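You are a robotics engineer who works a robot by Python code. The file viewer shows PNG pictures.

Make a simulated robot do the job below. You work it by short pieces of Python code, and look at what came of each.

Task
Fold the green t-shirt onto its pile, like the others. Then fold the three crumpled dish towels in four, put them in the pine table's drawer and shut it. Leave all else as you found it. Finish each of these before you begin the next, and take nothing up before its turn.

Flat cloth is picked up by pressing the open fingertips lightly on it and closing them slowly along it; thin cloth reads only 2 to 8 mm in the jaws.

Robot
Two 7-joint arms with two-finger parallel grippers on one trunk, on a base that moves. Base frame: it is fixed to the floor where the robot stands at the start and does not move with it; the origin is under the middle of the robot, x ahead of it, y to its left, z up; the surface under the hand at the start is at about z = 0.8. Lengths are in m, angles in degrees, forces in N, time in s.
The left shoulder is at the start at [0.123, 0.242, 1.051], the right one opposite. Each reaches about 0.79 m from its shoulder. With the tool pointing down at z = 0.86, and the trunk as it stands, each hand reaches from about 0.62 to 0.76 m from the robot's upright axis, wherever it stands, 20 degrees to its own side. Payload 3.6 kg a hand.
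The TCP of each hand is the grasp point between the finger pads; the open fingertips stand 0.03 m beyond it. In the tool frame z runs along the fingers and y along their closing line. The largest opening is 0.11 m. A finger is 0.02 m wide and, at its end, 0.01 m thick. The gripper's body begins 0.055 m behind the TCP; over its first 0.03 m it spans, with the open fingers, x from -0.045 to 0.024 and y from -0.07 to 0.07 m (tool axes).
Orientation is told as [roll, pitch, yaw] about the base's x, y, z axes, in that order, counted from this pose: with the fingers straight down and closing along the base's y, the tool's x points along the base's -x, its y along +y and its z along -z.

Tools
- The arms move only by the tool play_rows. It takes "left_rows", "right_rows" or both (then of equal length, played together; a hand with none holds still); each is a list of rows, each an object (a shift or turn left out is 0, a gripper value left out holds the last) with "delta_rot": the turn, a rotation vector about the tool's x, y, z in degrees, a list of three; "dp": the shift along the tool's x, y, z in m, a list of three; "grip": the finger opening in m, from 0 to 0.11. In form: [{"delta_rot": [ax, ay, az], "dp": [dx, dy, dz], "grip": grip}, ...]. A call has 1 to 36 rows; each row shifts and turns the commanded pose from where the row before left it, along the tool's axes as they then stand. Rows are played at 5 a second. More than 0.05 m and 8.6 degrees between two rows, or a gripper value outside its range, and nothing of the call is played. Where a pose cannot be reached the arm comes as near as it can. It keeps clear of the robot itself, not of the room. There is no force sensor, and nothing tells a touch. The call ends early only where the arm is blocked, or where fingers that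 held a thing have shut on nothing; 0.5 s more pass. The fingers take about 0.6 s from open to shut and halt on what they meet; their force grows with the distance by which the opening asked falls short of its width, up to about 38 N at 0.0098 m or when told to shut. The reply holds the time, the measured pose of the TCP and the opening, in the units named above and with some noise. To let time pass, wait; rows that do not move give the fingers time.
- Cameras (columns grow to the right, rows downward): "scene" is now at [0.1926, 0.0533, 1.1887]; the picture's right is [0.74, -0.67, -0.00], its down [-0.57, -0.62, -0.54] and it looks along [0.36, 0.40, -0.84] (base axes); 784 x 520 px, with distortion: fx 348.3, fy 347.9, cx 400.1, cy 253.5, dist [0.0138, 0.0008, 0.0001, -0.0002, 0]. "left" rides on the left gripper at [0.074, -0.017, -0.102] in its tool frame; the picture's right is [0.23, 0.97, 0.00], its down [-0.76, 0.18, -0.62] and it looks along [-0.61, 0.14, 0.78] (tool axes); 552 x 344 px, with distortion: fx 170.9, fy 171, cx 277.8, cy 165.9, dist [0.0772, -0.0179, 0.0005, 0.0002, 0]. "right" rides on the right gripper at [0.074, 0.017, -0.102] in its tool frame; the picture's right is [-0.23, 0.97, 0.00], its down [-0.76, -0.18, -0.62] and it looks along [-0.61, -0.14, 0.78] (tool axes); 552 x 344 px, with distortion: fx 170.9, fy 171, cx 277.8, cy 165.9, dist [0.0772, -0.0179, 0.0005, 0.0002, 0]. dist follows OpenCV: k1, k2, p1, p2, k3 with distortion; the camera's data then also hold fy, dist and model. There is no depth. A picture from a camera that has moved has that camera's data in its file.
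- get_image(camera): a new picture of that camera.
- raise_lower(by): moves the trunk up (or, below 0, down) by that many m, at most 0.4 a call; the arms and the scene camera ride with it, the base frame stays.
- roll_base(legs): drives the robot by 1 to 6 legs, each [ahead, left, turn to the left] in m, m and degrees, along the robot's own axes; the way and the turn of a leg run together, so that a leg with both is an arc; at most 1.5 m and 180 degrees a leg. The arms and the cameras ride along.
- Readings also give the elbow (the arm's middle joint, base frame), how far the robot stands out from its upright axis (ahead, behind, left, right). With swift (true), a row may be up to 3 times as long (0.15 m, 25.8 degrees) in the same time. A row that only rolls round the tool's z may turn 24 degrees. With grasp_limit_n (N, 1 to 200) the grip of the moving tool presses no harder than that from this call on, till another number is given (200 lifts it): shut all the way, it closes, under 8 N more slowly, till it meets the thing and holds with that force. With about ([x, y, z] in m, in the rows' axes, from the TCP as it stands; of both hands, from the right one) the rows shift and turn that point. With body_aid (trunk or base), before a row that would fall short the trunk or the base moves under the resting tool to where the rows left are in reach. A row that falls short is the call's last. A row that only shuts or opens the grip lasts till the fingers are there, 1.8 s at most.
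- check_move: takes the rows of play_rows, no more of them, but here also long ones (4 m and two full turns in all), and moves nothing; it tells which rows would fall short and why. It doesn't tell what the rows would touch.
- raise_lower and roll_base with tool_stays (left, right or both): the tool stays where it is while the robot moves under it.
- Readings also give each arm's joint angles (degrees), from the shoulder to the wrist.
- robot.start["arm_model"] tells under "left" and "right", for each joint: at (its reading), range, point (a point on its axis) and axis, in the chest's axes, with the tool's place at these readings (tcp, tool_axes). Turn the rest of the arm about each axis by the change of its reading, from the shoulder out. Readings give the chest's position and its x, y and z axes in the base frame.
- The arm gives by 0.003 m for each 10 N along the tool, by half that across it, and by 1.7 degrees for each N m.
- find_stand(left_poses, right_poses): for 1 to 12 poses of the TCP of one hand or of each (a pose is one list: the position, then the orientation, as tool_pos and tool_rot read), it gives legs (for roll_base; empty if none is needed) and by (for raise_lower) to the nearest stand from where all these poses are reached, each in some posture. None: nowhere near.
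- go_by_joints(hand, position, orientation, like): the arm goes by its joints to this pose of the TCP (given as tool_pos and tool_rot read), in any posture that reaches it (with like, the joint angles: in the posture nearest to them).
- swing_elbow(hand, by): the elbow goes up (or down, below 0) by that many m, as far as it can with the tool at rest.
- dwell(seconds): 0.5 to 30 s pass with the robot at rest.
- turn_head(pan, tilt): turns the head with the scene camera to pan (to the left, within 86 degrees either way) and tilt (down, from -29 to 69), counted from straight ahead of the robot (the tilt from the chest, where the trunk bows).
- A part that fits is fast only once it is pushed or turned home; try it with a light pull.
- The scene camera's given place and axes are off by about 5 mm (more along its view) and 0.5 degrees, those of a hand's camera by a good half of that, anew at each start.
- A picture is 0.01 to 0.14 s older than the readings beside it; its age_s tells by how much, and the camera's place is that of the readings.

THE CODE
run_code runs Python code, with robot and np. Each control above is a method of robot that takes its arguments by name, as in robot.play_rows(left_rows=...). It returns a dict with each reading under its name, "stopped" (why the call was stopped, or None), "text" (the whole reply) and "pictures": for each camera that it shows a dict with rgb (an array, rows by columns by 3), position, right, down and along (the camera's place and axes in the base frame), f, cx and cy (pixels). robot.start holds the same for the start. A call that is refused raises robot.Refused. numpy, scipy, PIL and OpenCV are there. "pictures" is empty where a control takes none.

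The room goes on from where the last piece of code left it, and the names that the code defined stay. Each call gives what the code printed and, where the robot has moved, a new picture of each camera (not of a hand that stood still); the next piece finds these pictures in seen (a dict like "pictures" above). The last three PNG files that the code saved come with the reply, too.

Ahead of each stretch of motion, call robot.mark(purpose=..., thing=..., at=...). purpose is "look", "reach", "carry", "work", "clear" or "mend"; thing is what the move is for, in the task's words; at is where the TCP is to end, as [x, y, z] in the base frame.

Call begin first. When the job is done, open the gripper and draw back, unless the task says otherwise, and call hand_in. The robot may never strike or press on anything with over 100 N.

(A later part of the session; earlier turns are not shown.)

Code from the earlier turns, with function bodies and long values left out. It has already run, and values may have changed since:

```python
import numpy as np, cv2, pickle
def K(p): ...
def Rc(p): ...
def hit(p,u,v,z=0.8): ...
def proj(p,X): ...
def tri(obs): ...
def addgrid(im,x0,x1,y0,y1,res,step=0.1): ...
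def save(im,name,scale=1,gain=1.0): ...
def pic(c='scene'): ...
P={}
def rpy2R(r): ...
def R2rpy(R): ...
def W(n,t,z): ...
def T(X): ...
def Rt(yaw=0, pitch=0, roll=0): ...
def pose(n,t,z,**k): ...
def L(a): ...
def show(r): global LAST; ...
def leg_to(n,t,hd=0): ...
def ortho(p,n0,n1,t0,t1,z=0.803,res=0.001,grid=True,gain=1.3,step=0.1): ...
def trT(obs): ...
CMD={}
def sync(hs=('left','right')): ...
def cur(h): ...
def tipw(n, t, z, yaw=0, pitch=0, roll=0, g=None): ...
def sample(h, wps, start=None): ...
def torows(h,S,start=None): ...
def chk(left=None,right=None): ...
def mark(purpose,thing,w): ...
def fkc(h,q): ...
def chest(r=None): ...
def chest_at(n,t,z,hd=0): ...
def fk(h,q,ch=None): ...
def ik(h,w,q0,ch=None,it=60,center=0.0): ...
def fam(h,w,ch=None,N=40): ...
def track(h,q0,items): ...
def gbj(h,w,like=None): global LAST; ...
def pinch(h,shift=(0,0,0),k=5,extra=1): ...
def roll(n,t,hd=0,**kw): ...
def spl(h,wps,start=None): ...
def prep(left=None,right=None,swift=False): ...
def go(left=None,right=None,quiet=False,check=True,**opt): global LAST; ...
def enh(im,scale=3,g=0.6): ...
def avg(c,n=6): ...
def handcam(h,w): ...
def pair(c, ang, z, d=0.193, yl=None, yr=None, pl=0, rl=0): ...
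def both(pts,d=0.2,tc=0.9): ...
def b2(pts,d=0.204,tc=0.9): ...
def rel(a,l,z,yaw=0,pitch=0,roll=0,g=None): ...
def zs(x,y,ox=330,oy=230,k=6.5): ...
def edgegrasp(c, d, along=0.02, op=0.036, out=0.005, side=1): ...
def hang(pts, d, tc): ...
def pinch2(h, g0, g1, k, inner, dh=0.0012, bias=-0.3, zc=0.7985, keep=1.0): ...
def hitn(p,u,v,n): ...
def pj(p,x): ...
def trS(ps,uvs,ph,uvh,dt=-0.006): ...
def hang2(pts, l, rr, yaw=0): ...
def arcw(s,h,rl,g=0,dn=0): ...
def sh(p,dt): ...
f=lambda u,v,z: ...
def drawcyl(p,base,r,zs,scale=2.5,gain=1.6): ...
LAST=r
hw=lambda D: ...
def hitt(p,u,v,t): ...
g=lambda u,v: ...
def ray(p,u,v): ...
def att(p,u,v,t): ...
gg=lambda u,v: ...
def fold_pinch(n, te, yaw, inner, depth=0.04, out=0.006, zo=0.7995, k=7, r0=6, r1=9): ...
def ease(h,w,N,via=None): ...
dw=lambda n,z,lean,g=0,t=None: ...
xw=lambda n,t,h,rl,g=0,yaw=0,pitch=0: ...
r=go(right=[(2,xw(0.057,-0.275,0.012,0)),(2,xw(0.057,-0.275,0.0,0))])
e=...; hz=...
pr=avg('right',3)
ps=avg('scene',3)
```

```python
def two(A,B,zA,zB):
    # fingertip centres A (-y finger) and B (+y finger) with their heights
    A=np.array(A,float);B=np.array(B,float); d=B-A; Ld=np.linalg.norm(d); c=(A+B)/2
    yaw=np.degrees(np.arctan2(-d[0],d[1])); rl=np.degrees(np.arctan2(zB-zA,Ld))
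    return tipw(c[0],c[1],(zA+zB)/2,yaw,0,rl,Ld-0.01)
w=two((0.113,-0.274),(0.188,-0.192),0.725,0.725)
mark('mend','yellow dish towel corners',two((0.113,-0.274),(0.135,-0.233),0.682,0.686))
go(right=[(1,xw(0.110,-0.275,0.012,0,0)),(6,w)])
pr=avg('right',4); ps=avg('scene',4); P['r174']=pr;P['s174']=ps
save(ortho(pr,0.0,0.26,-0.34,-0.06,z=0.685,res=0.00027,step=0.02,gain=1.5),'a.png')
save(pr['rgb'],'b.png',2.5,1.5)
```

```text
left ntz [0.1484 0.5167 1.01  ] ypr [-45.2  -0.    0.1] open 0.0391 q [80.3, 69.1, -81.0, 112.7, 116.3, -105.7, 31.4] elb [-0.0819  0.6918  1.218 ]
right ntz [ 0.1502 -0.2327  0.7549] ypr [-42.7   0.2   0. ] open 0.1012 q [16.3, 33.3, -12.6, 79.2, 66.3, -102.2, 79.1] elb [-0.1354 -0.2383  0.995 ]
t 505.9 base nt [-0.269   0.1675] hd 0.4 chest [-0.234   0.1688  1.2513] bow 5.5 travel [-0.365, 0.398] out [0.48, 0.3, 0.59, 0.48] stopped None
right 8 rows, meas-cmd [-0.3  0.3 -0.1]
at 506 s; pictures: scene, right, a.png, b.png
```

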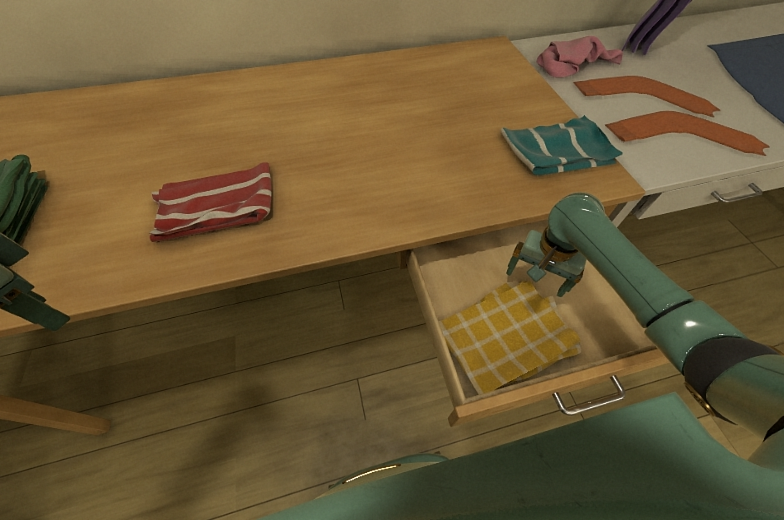

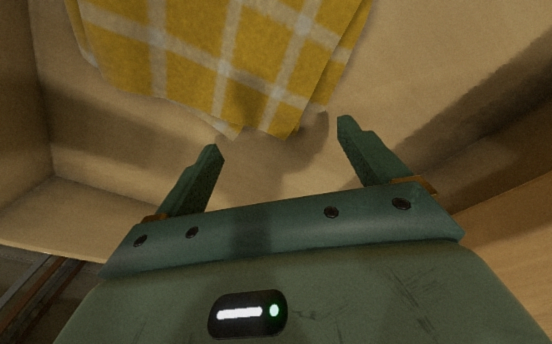

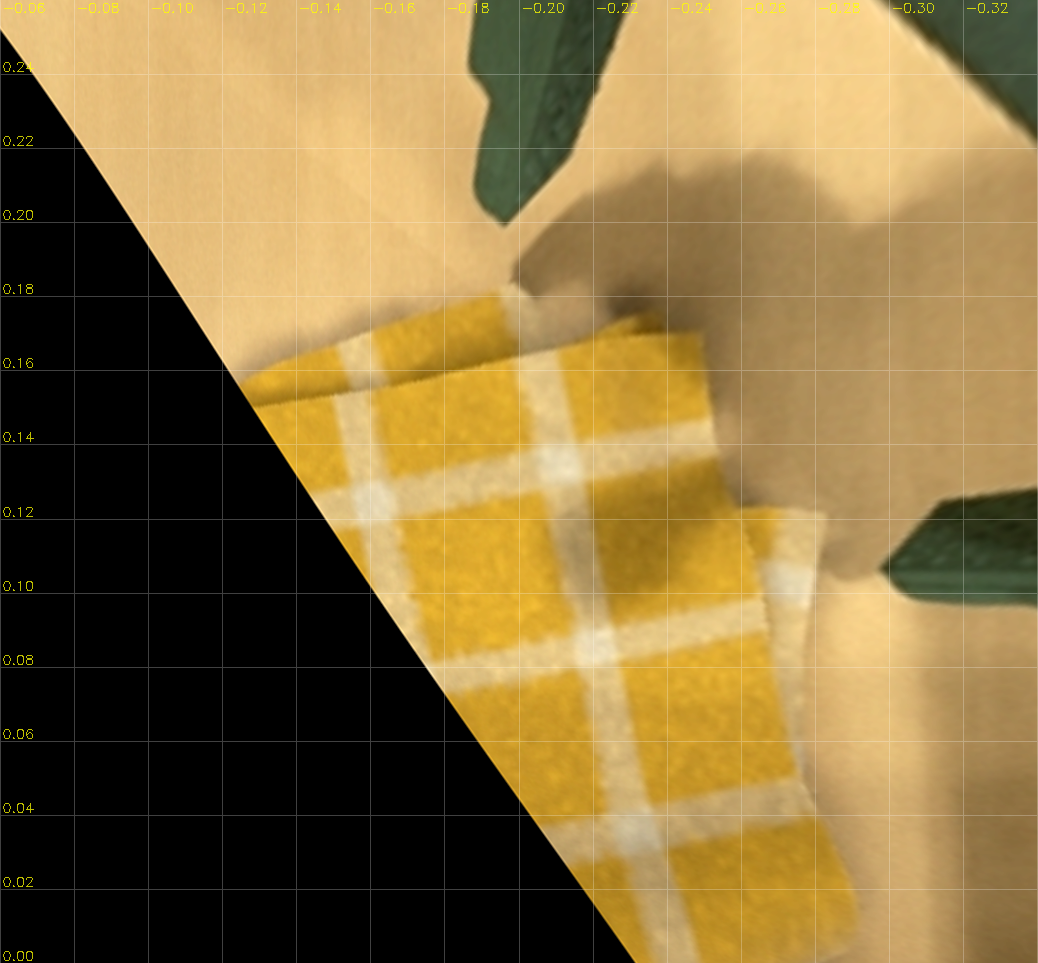

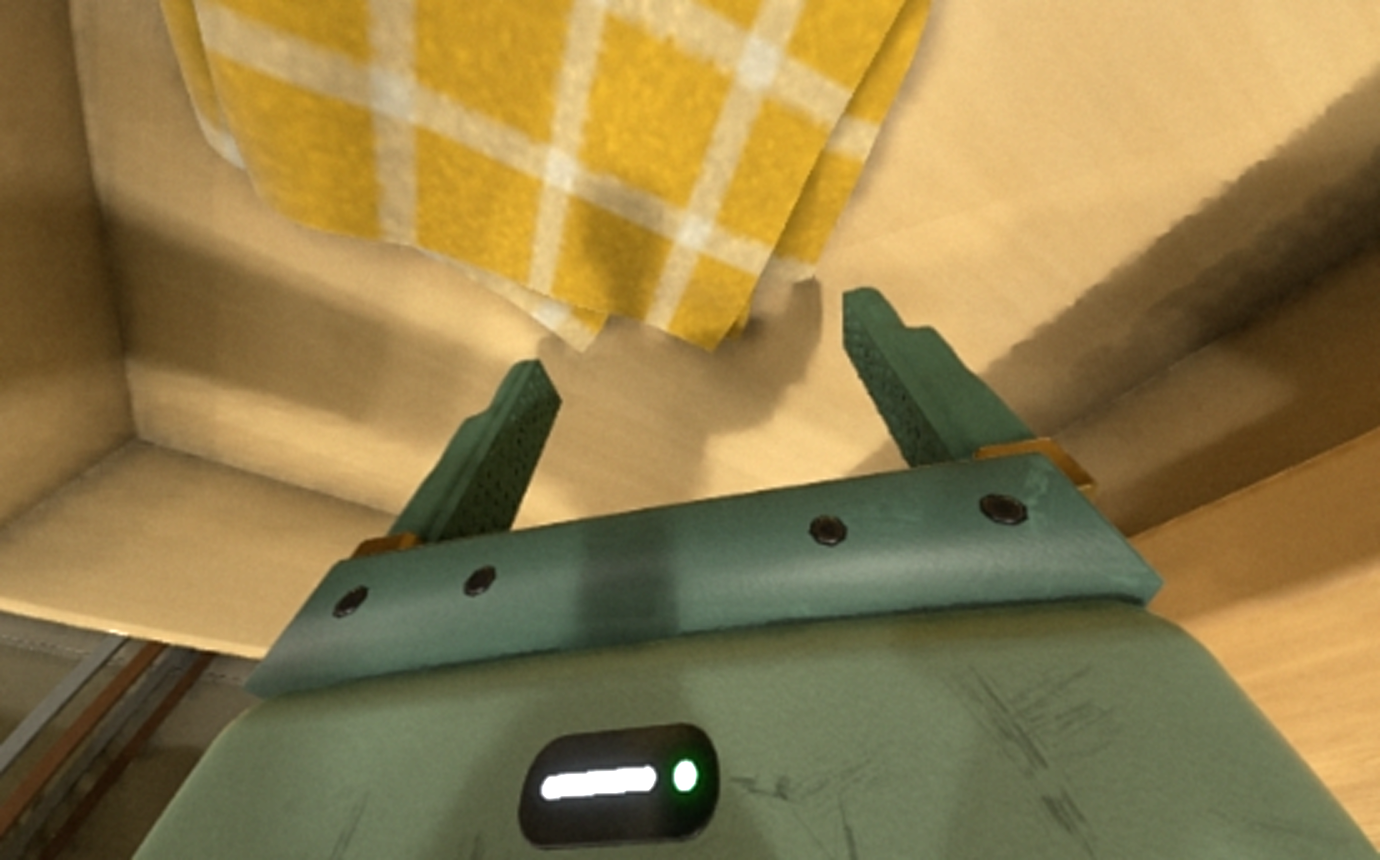

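```python
A=(0.112,-0.274); B0=np.array([0.176,-0.189]); B1=np.array([0.185,-0.228]); zc=0.679
go(right=[(2,two(A,B0,0.695,0.695)),(2,two(A,B0,zc,zc))])
go(right=np.array([two(A,B0+(B1-B0)*i/6,zc,zc) for i in range(1,7)]))
pr=avg('right',4); ps=avg('scene',4); P['r175']=pr;P['s175']=ps
save(ortho(pr,0.0,0.26,-0.34,-0.06,z=0.685,res=0.00027,step=0.02,gain=1.5),'a.png')
save(ps['rgb'][260:410,420:660],'b.png',5.5,1.5)
```

```text
left ntz [0.1479 0.5172 1.0101] ypr [-45.2  -0.    0.1] open 0.0391 q [80.3, 69.1, -81.0, 112.7, 116.3, -105.7, 31.4] elb [-0.0819  0.6918  1.218 ]
right ntz [ 0.1438 -0.2319  0.7127] ypr [-37.2   0.3   0.3] open 0.0961 q [16.7, 31.4, -15.2, 71.0, 61.3, -91.6, 67.1] elb [-0.1328 -0.2287  0.9901]
t 507.0 base nt [-0.2691  0.1675] hd 0.4 chest [-0.2349  0.1692  1.2514] bow 5.5 travel [-0.365, 0.398] out [0.47, 0.3, 0.59, 0.47] stopped None
right 4 rows, meas-cmd [-0.2 -0.4  3.7]
left ntz [0.1482 0.5173 1.0099] ypr [-45.2  -0.    0.1] open 0.0391 q [80.3, 69.1, -81.0, 112.7, 116.3, -105.7, 31.4] elb [-0.0819  0.6918  1.218 ]
right ntz [ 0.1491 -0.2509  0.7128] ypr [-57.6  -0.1   0.5] open 0.0758 q [17.9, 30.2, -10.8, 67.1, 60.1, -92.0, 82.3] elb [-0.1267 -0.225   0.9898]
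t 508.5 base nt [-0.269   0.1676] hd 0.4 chest [-0.2344  0.1694  1.2512] bow 5.5 travel [-0.365, 0.398] out [0.48, 0.3, 0.59, 0.48] stopped None
right 6 rows, meas-cmd [0.6 0.1 3.8]
at 508 s; pictures: scene, right, a.png, b.png
```

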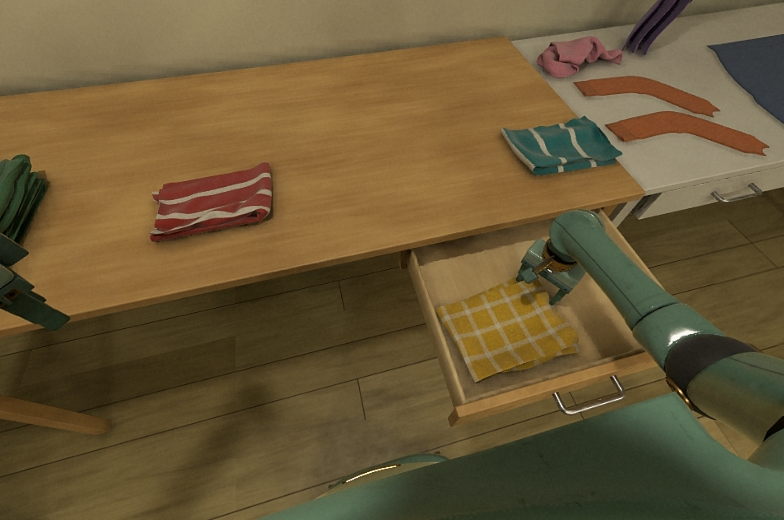

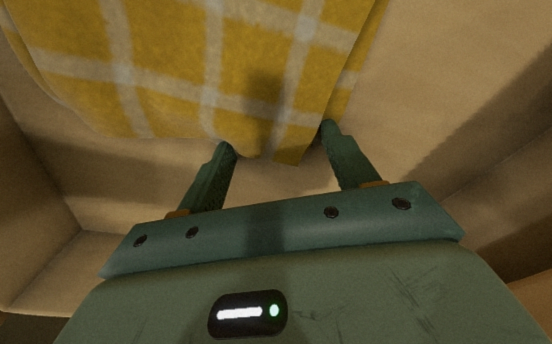

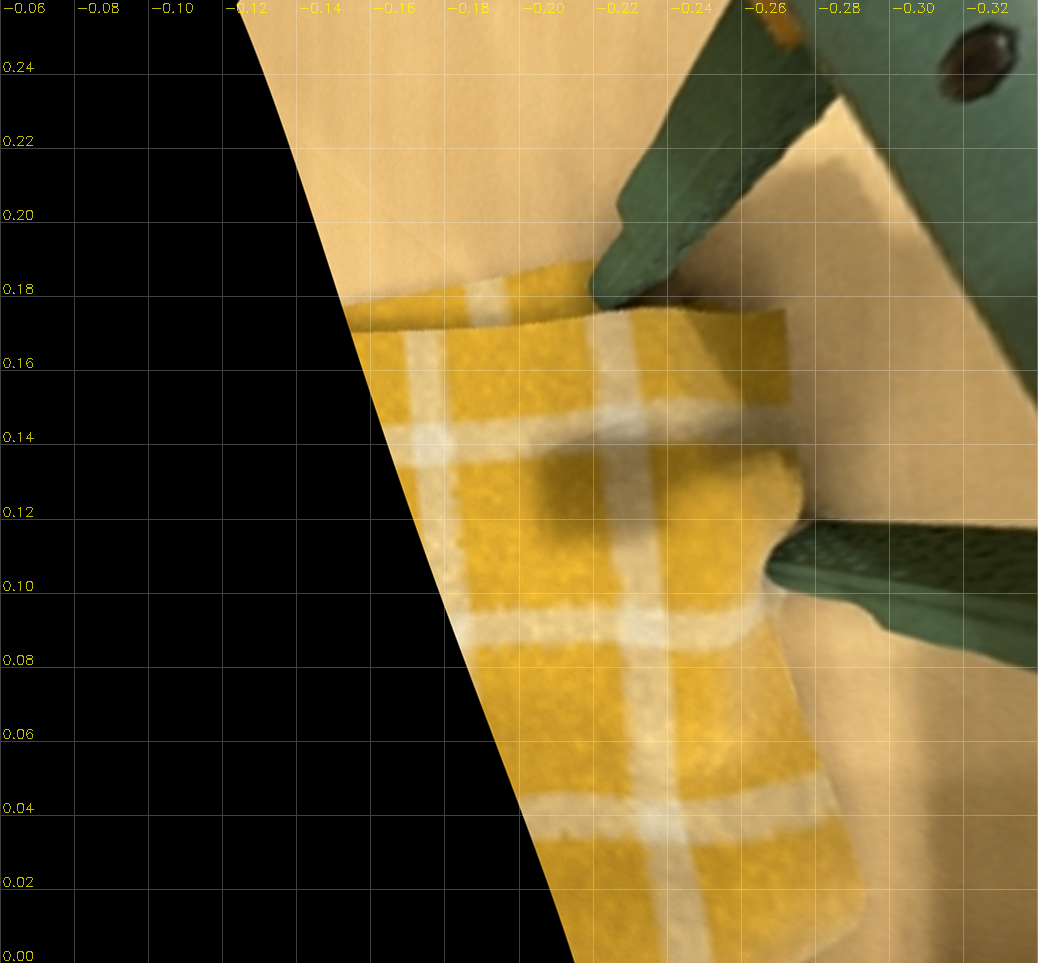

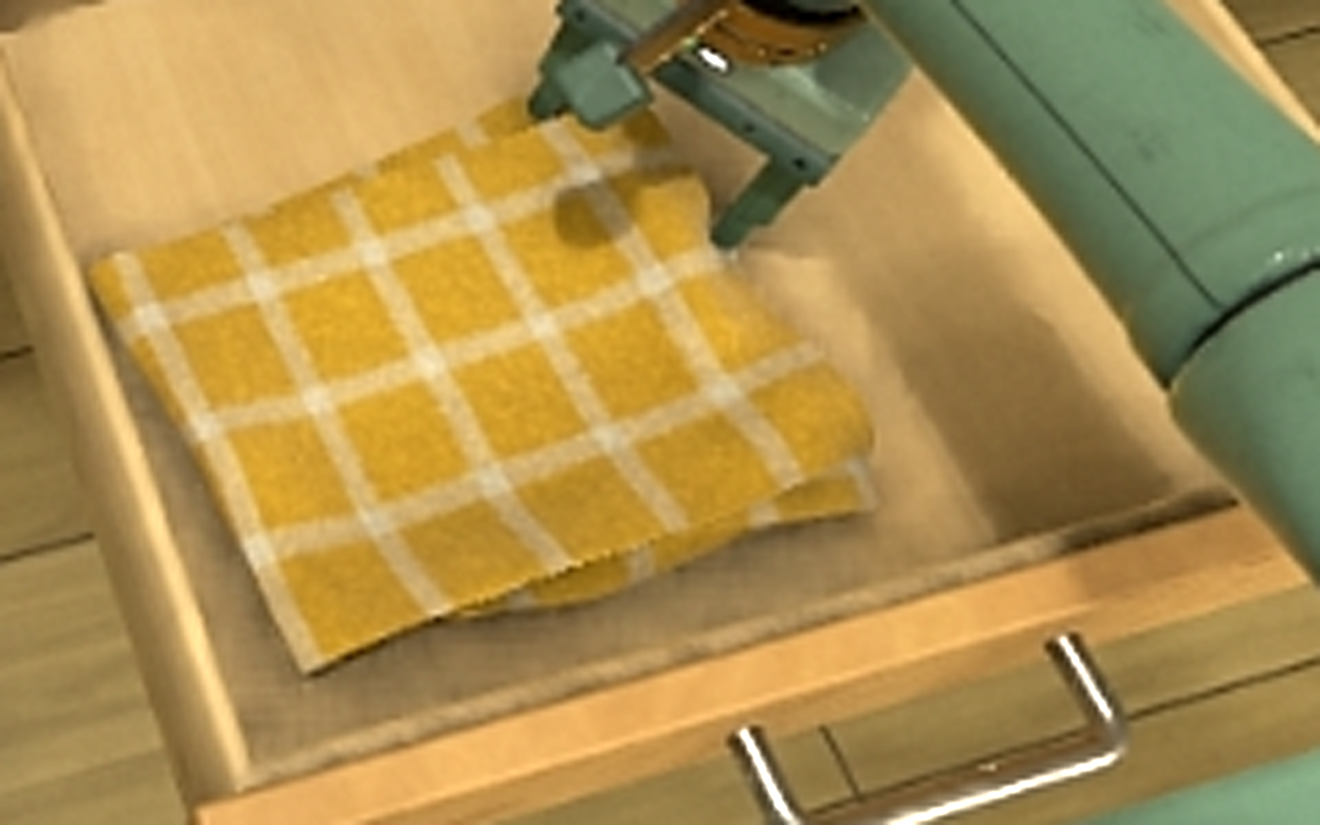

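```python
A=np.array([0.112,-0.274]); A1=np.array([0.113,-0.281]); B2=np.array([0.167,-0.224]); B3=np.array([0.132,-0.225])
S=[two(A,B1,0.680,0.692),two(A,(B1+B2)/2,0.680,0.696),two(A,B2,0.680,0.694),two(A,B2,0.679,0.6825)]
S+=[two(A+(A1-A)*i/6,B2+(B3-B2)*i/6,0.679,0.6825) for i in range(1,7)]
go(right=np.array(S))
pr=avg('right',4); ps=avg('scene',4); P['r176']=pr;P['s176']=ps
save(ortho(pr,0.0,0.26,-0.34,-0.06,z=0.685,res=0.00027,step=0.02,gain=1.5),'a.png')
save(ps['rgb'][260:410,420:660],'b.png',5.5,1.5)
```

```text
left ntz [0.1482 0.5173 1.0099] ypr [-45.2  -0.    0.1] open 0.0391 q [80.3, 69.1, -81.0, 112.7, 116.3, -105.7, 31.4] elb [-0.0819  0.6918  1.218 ]
right ntz [ 0.1227 -0.2541  0.7137] ypr [-18.8   0.2   3. ] open 0.0478 q [12.6, 36.7, -14.9, 73.3, 67.4, -87.6, 45.4] elb [-0.1539 -0.2531  1.    ]
t 511.1 base nt [-0.269   0.1676] hd 0.4 chest [-0.2344  0.1694  1.2512] bow 5.5 travel [-0.365, 0.398] out [0.48, 0.3, 0.59, 0.5] stopped None
right 11 rows, meas-cmd [0.7 0.6 3. ]
at 511 s; pictures: scene, right, a.png, b.png
```

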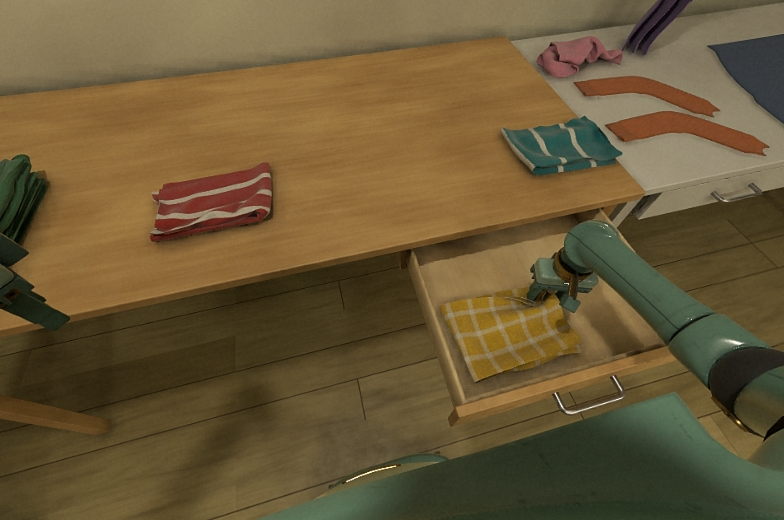

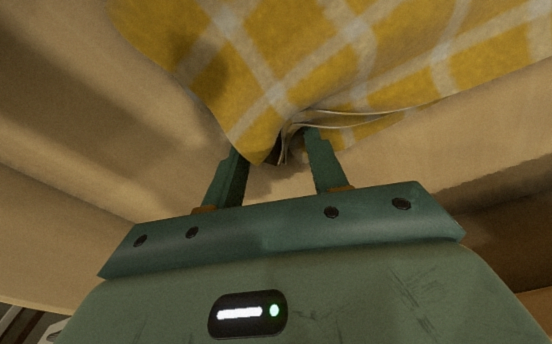

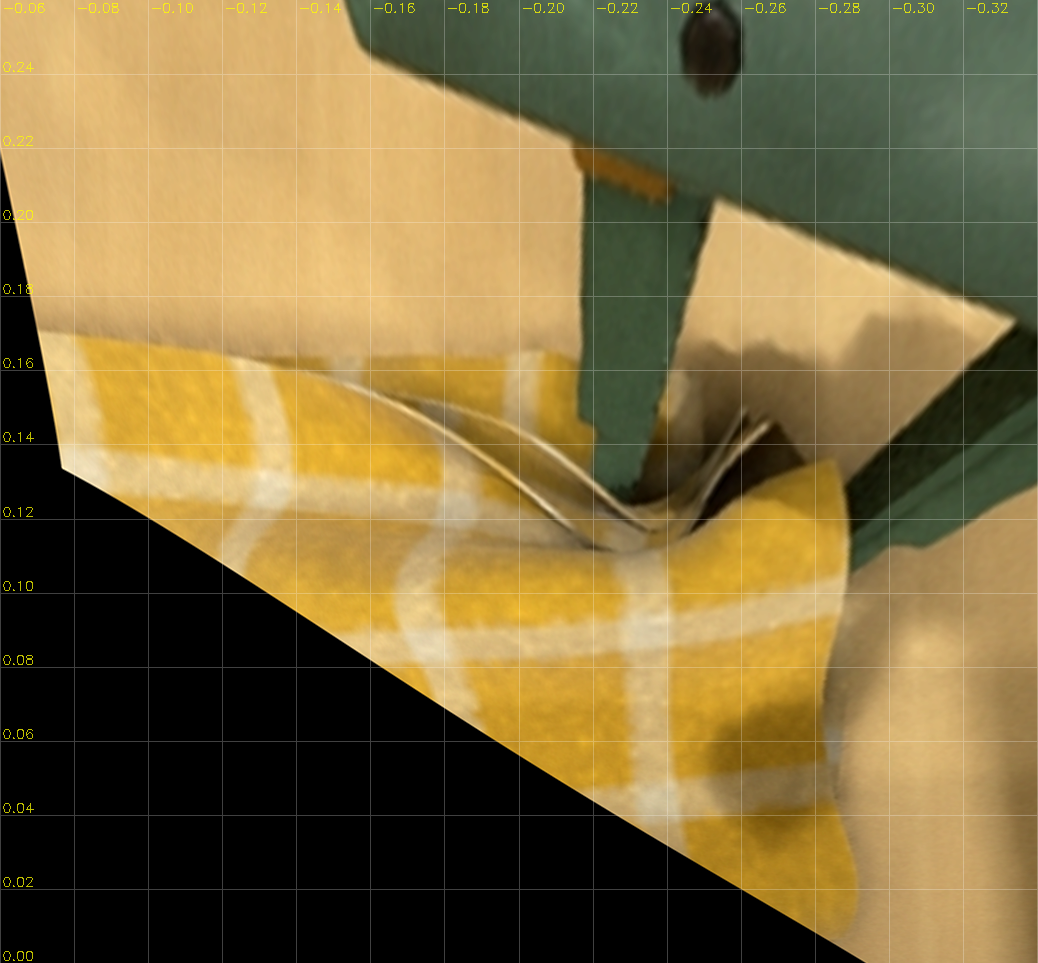

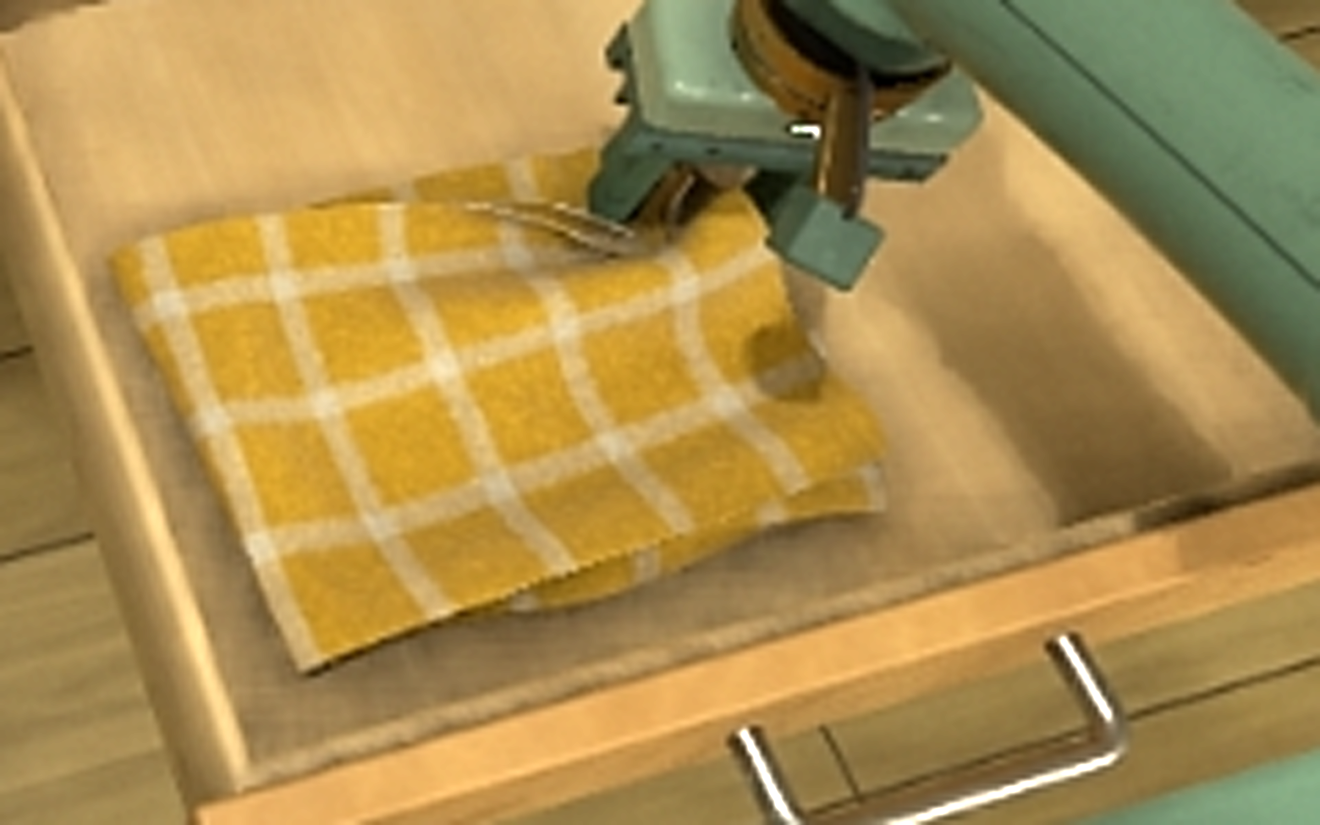

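```python
c=cur('right')
w1=list(c); w1[2]+=0.05; w1[1]-=0.002
w2=xw(0.135,-0.235,0.13,0,0.07,yaw=-8)
mark('clear','yellow dish towel',w2)
go(right=[(3,w1),(3,w2)])
pr=avg('right',5); ps=avg('scene',5); P['r177']=pr;P['s177']=ps
save(ortho(pr,-0.05,0.24,-0.34,0.02,z=0.687,res=0.00033,step=0.02,gain=1.5),'a.png')
save(ps['rgb'][260:410,420:660],'b.png',5.5,1.5)
```

```text
left ntz [0.1486 0.5167 1.0099] ypr [-45.2  -0.    0.1] open 0.0391 q [80.2, 69.1, -81.0, 112.7, 116.2, -105.6, 31.4] elb [-0.0811  0.6919  1.2179]
right ntz [ 0.1337 -0.2354  0.8483] ypr [-7.9 -0.  -0.1] open 0.0695 q [15.1, 47.4, -15.7, 98.1, 86.0, -114.5, 62.5] elb [-0.1489 -0.2969  1.0409]
t 512.8 base nt [-0.269   0.1676] hd 0.4 chest [-0.234   0.1688  1.2521] bow 5.5 travel [-0.365, 0.398] out [0.48, 0.3, 0.59, 0.54] stopped None
right 6 rows, meas-cmd [-1.3 -0.4  0.3]
at 513 s; pictures: scene, right, a.png, b.png
```

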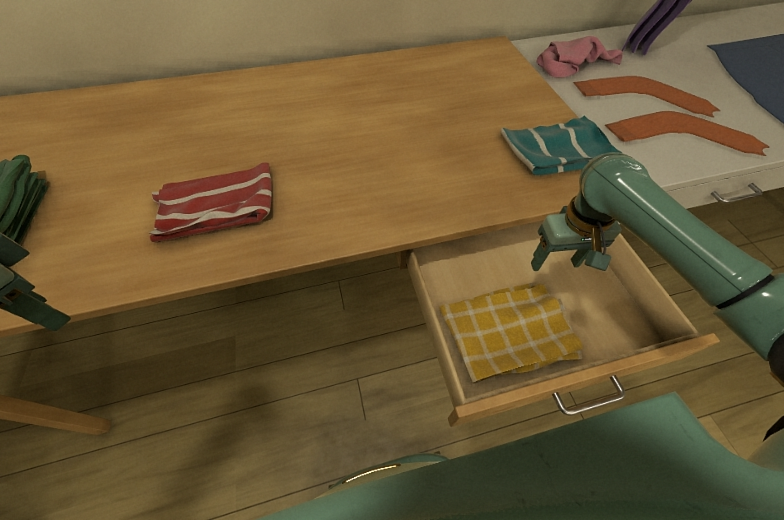

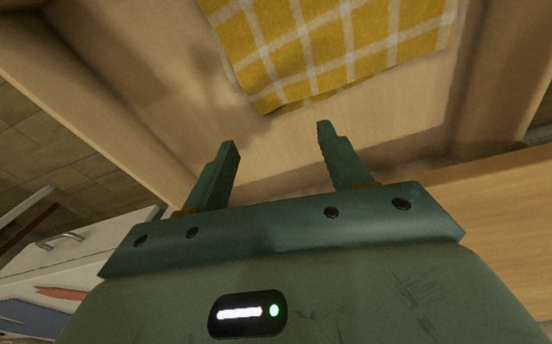

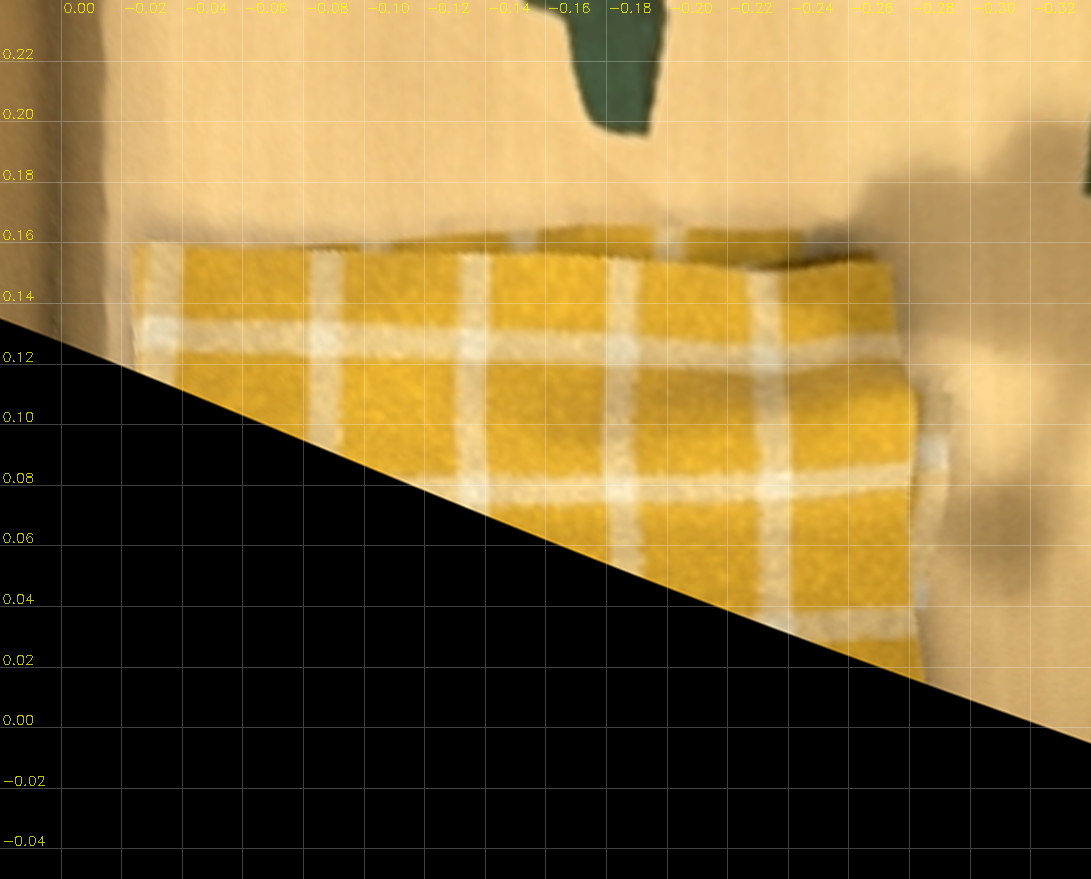

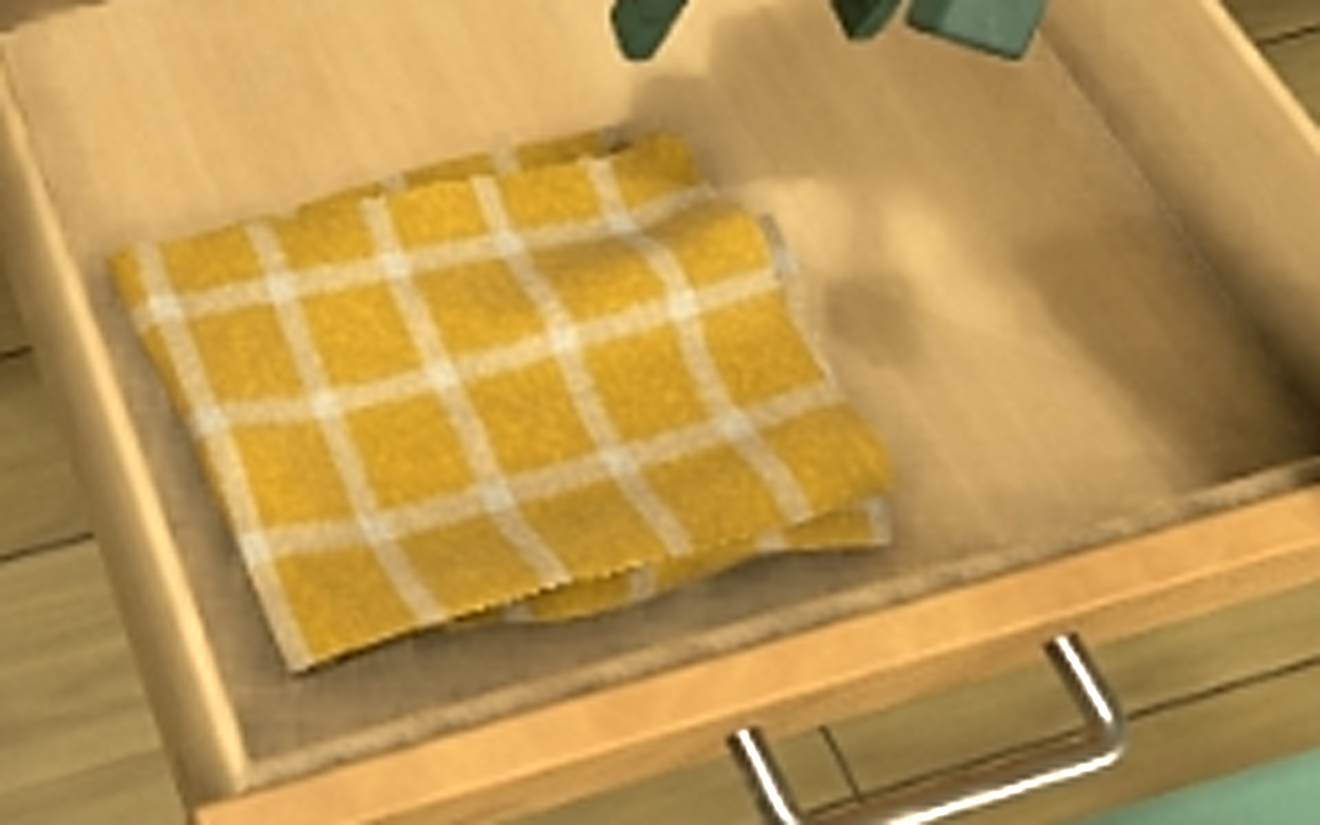

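```python
A=np.array([0.098,-0.2935]); B2=np.array([0.147,-0.241]); B3=np.array([0.122,-0.259])
mark('mend','yellow dish towel corners',two(A,B3,0.682,0.686))
go(right=[(4,two(A,B2,0.715,0.718)),(3,two(A,B2,0.679,0.6825))],quiet=True)
P['r178a']=pic('right')
go(right=np.array([two(A,B2+(B3-B2)*i/6,0.679,0.6825) for i in range(1,7)]))
pr=avg('right',4); ps=avg('scene',4); P['r178']=pr;P['s178']=ps
save(np.hstack([P['r178a']['rgb'][20:220,140:400],pr['rgb'][20:220,140:400]]),'a.png',2.8,1.5)
save(ps['rgb'][260:410,420:660],'b.png',5.5,1.5)
```

```text
left ntz [0.1483 0.5174 1.0098] ypr [-45.2  -0.    0.1] open 0.0391 q [80.2, 69.1, -81.0, 112.7, 116.2, -105.6, 31.3] elb [-0.0819  0.6918  1.2179]
right ntz [ 0.1097 -0.2781  0.7137] ypr [-35.   -0.    4.8] open 0.032 q [9.1, 38.4, -10.8, 73.1, 69.0, -84.5, 55.9] elb [-0.1684 -0.2626  1.005 ]
t 516.8 base nt [-0.269   0.1676] hd 0.4 chest [-0.2346  0.1694  1.2517] bow 5.5 travel [-0.365, 0.398] out [0.48, 0.3, 0.59, 0.52] stopped None
right 6 rows, meas-cmd [1.1 0.1 3.1]
at 517 s; pictures: scene, right, a.png, b.png
```

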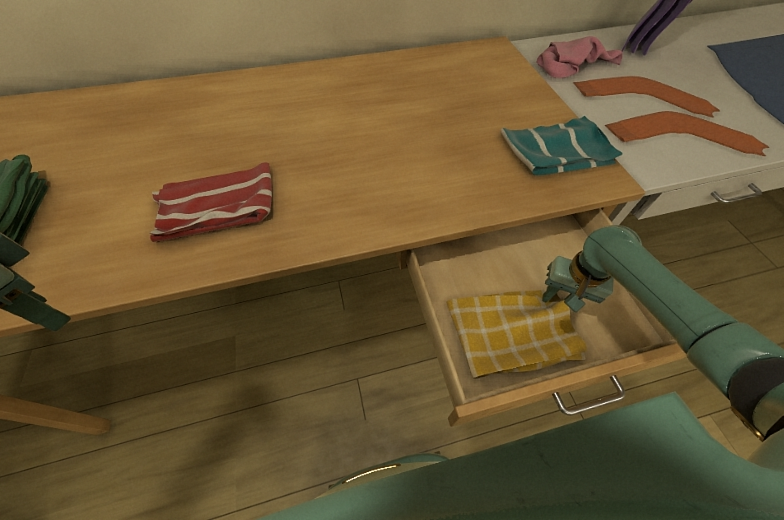

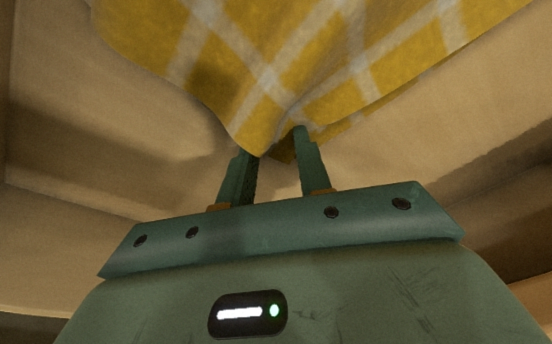

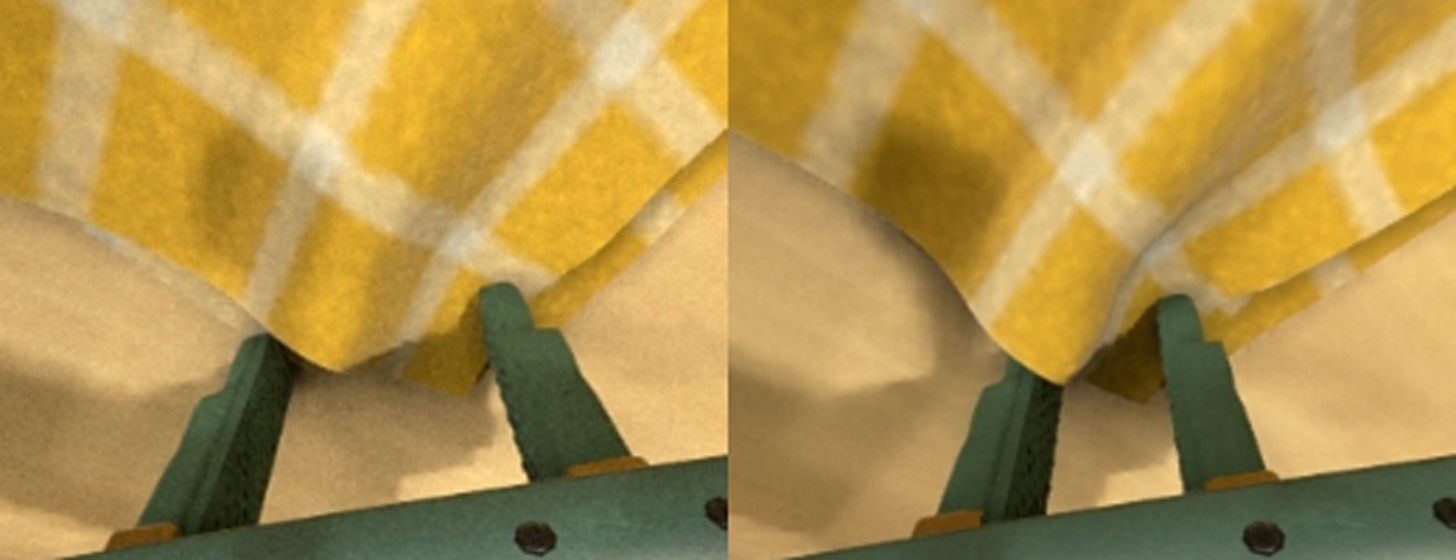

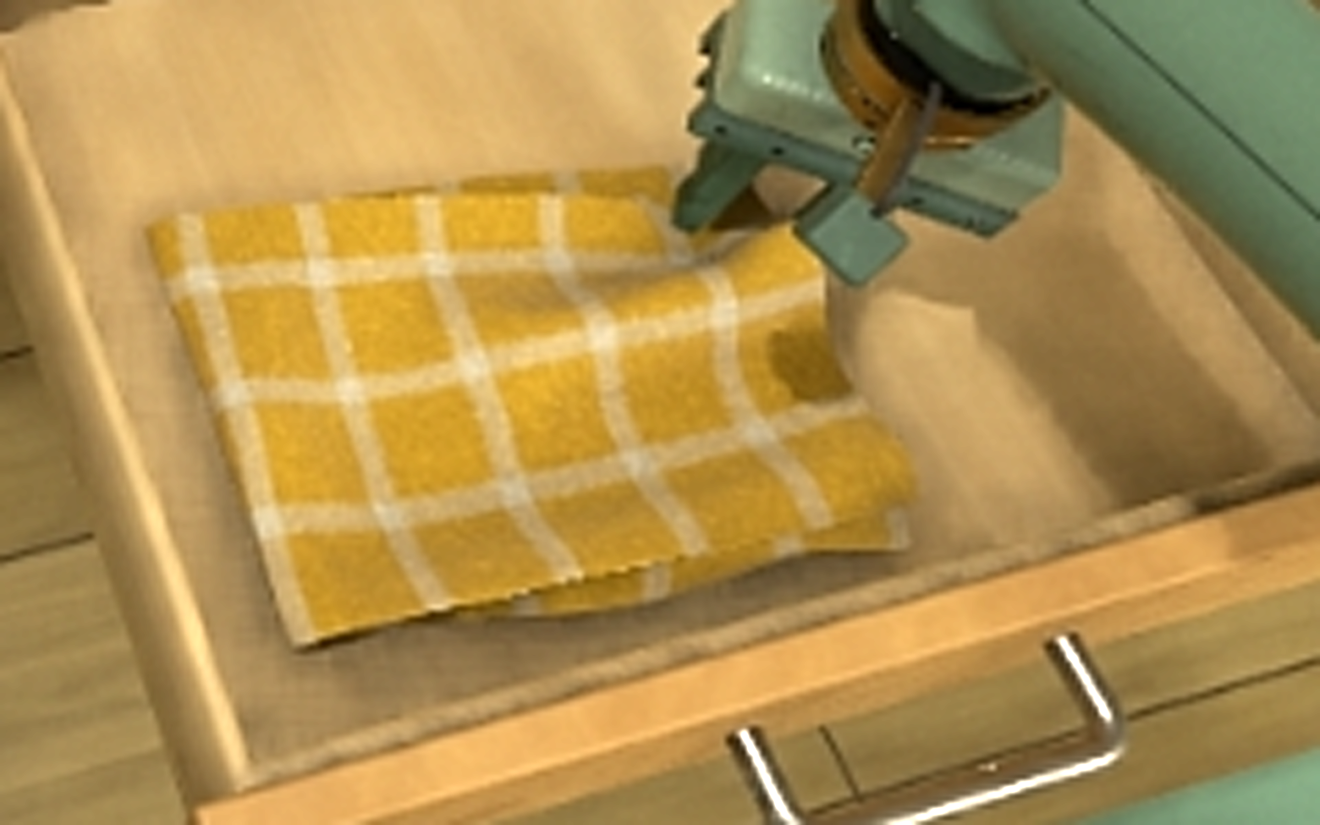

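```python
c=cur('right')
w1=list(c); w1[2]+=0.055; w1[1]-=0.004; w1[6]=0.04
w2=xw(0.135,-0.235,0.14,0,0.05,yaw=-8)
mark('clear','yellow dish towel',w2)
go(right=[(3,w1),(4,w2)])
pr=avg('right',5); ps=avg('scene',5); P['r179']=pr;P['s179']=ps
save(ortho(pr,-0.05,0.24,-0.36,0.0,z=0.687,res=0.00033,step=0.02,gain=1.5),'a.png')
save(ps['rgb'][260:410,420:660],'b.png',5.5,1.5)
```

```text
left ntz [0.1486 0.5166 1.01  ] ypr [-45.2  -0.    0.1] open 0.0391 q [80.2, 69.1, -81.0, 112.7, 116.2, -105.6, 31.4] elb [-0.081   0.6915  1.2182]
right ntz [ 0.1335 -0.2353  0.8576] ypr [-7.8  0.2 -0.1] open 0.05 q [15.6, 49.2, -16.5, 99.5, 87.7, -114.6, 63.9] elb [-0.1484 -0.3033  1.0479]
t 518.9 base nt [-0.269   0.1676] hd 0.4 chest [-0.2339  0.1684  1.2517] bow 5.5 travel [-0.365, 0.398] out [0.48, 0.3, 0.59, 0.55] stopped None
right 8 rows, meas-cmd [-1.5 -0.3 -0.4]
at 519 s; pictures: scene, right, a.png, b.png
```

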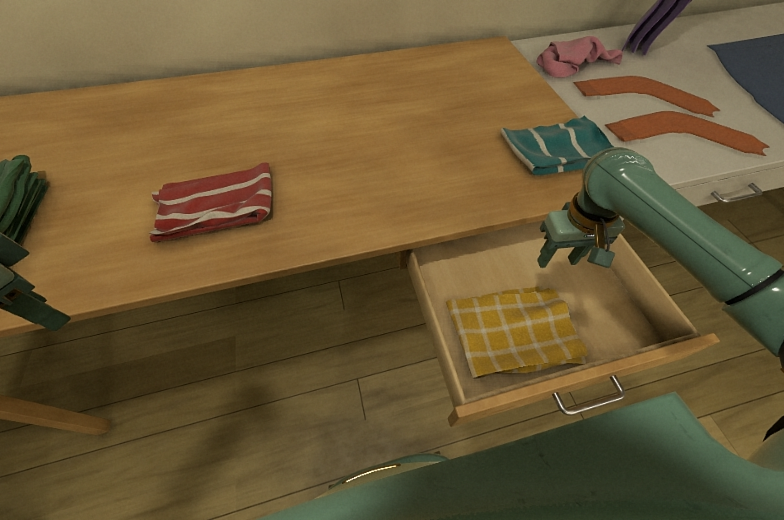

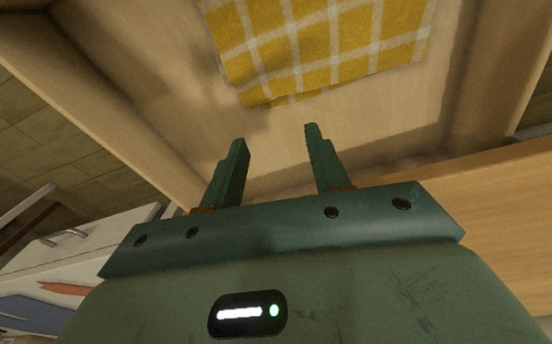

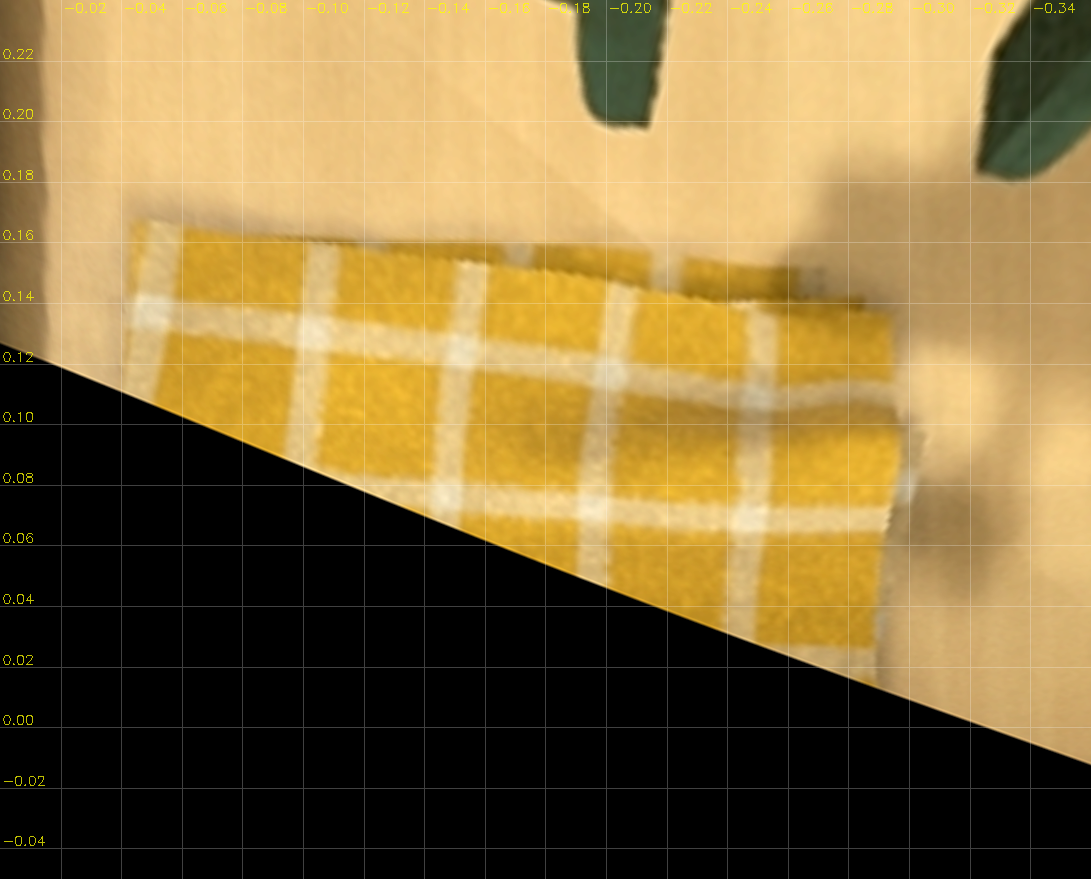

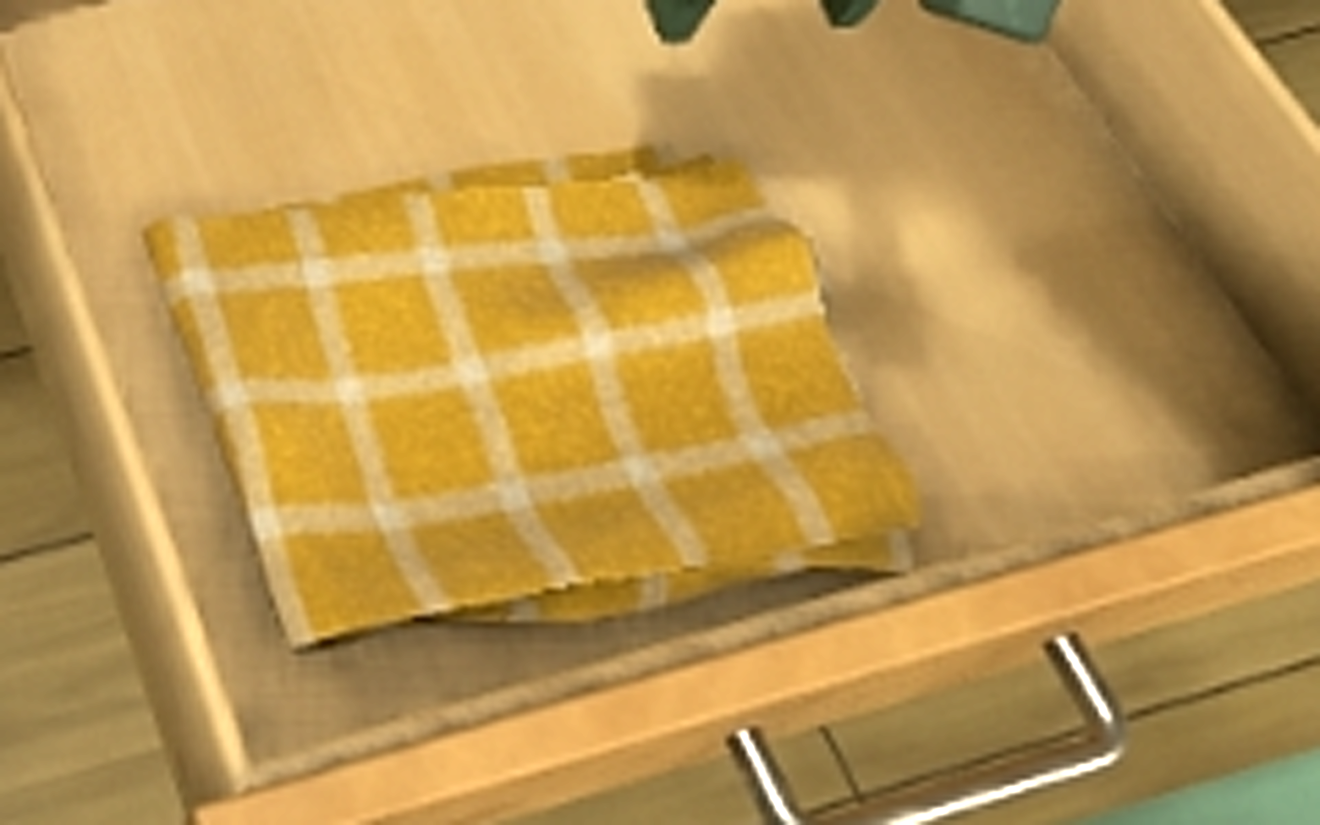

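```python
wr=tipw(0.475,0.315,0.875,0,0,3,0.062)
mark('reach','red dish towel',wr)
go(right=ease('right',tipw(0.21,-0.02,0.905,0,0,0,0.062),7),quiet=True)
roll(-0.04,0.34)
P['s180']=avg('scene',3)
go(right=ease('right',wr,6))
pr=avg('right',4); P['r180']=pr
save(ortho(pr,0.34,0.62,0.22,0.60,z=0.815,res=0.0004,step=0.02,gain=1.4),'a.png')
save(P['s180']['rgb'][150:350,130:430],'b.png',4.5,1.4)
```

```text
left ntz [0.3822 0.6866 1.0097] ypr [-45.7  -0.    0.1] open 0.0391 q [80.3, 69.1, -81.0, 112.7, 116.3, -105.7, 31.4] elb [0.1528 0.8635 1.2179]
right ntz [0.4387 0.1491 0.9347] ypr [-0.4 -0.1 -0.1] open 0.0619 q [47.5, 27.4, -43.4, 96.3, 102.3, -139.9, 97.9] elb [ 0.2214 -0.0275  1.0509]
t 524.1 base nt [-0.0394  0.3406] hd -0.2 chest [-0.0028  0.3414  1.2513] bow 5.6 travel [-0.365, 0.398] out [0.53, 0.31, 0.59, 0.44] stopped None
left ntz [0.3811 0.6861 1.0101] ypr [-45.7  -0.    0.1] open 0.0391 q [80.3, 69.1, -81.0, 112.7, 116.3, -105.7, 31.4] elb [0.1528 0.8635 1.2179]
right ntz [0.4745 0.3136 0.905 ] ypr [-0.1  0.1  3. ] open 0.0619 q [53.3, 1.1, -48.1, 69.7, 81.3, -125.4, 89.5] elb [0.2585 0.1137 1.0539]
t 525.8 base nt [-0.0397  0.3403] hd -0.2 chest [-0.004   0.3412  1.2512] bow 5.5 travel [-0.365, 0.398] out [0.57, 0.31, 0.59, 0.31] stopped None
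right 6 rows, meas-cmd [-0.5  0.2  0. ]
at 526 s; pictures: scene, right, left, a.png, b.png
```

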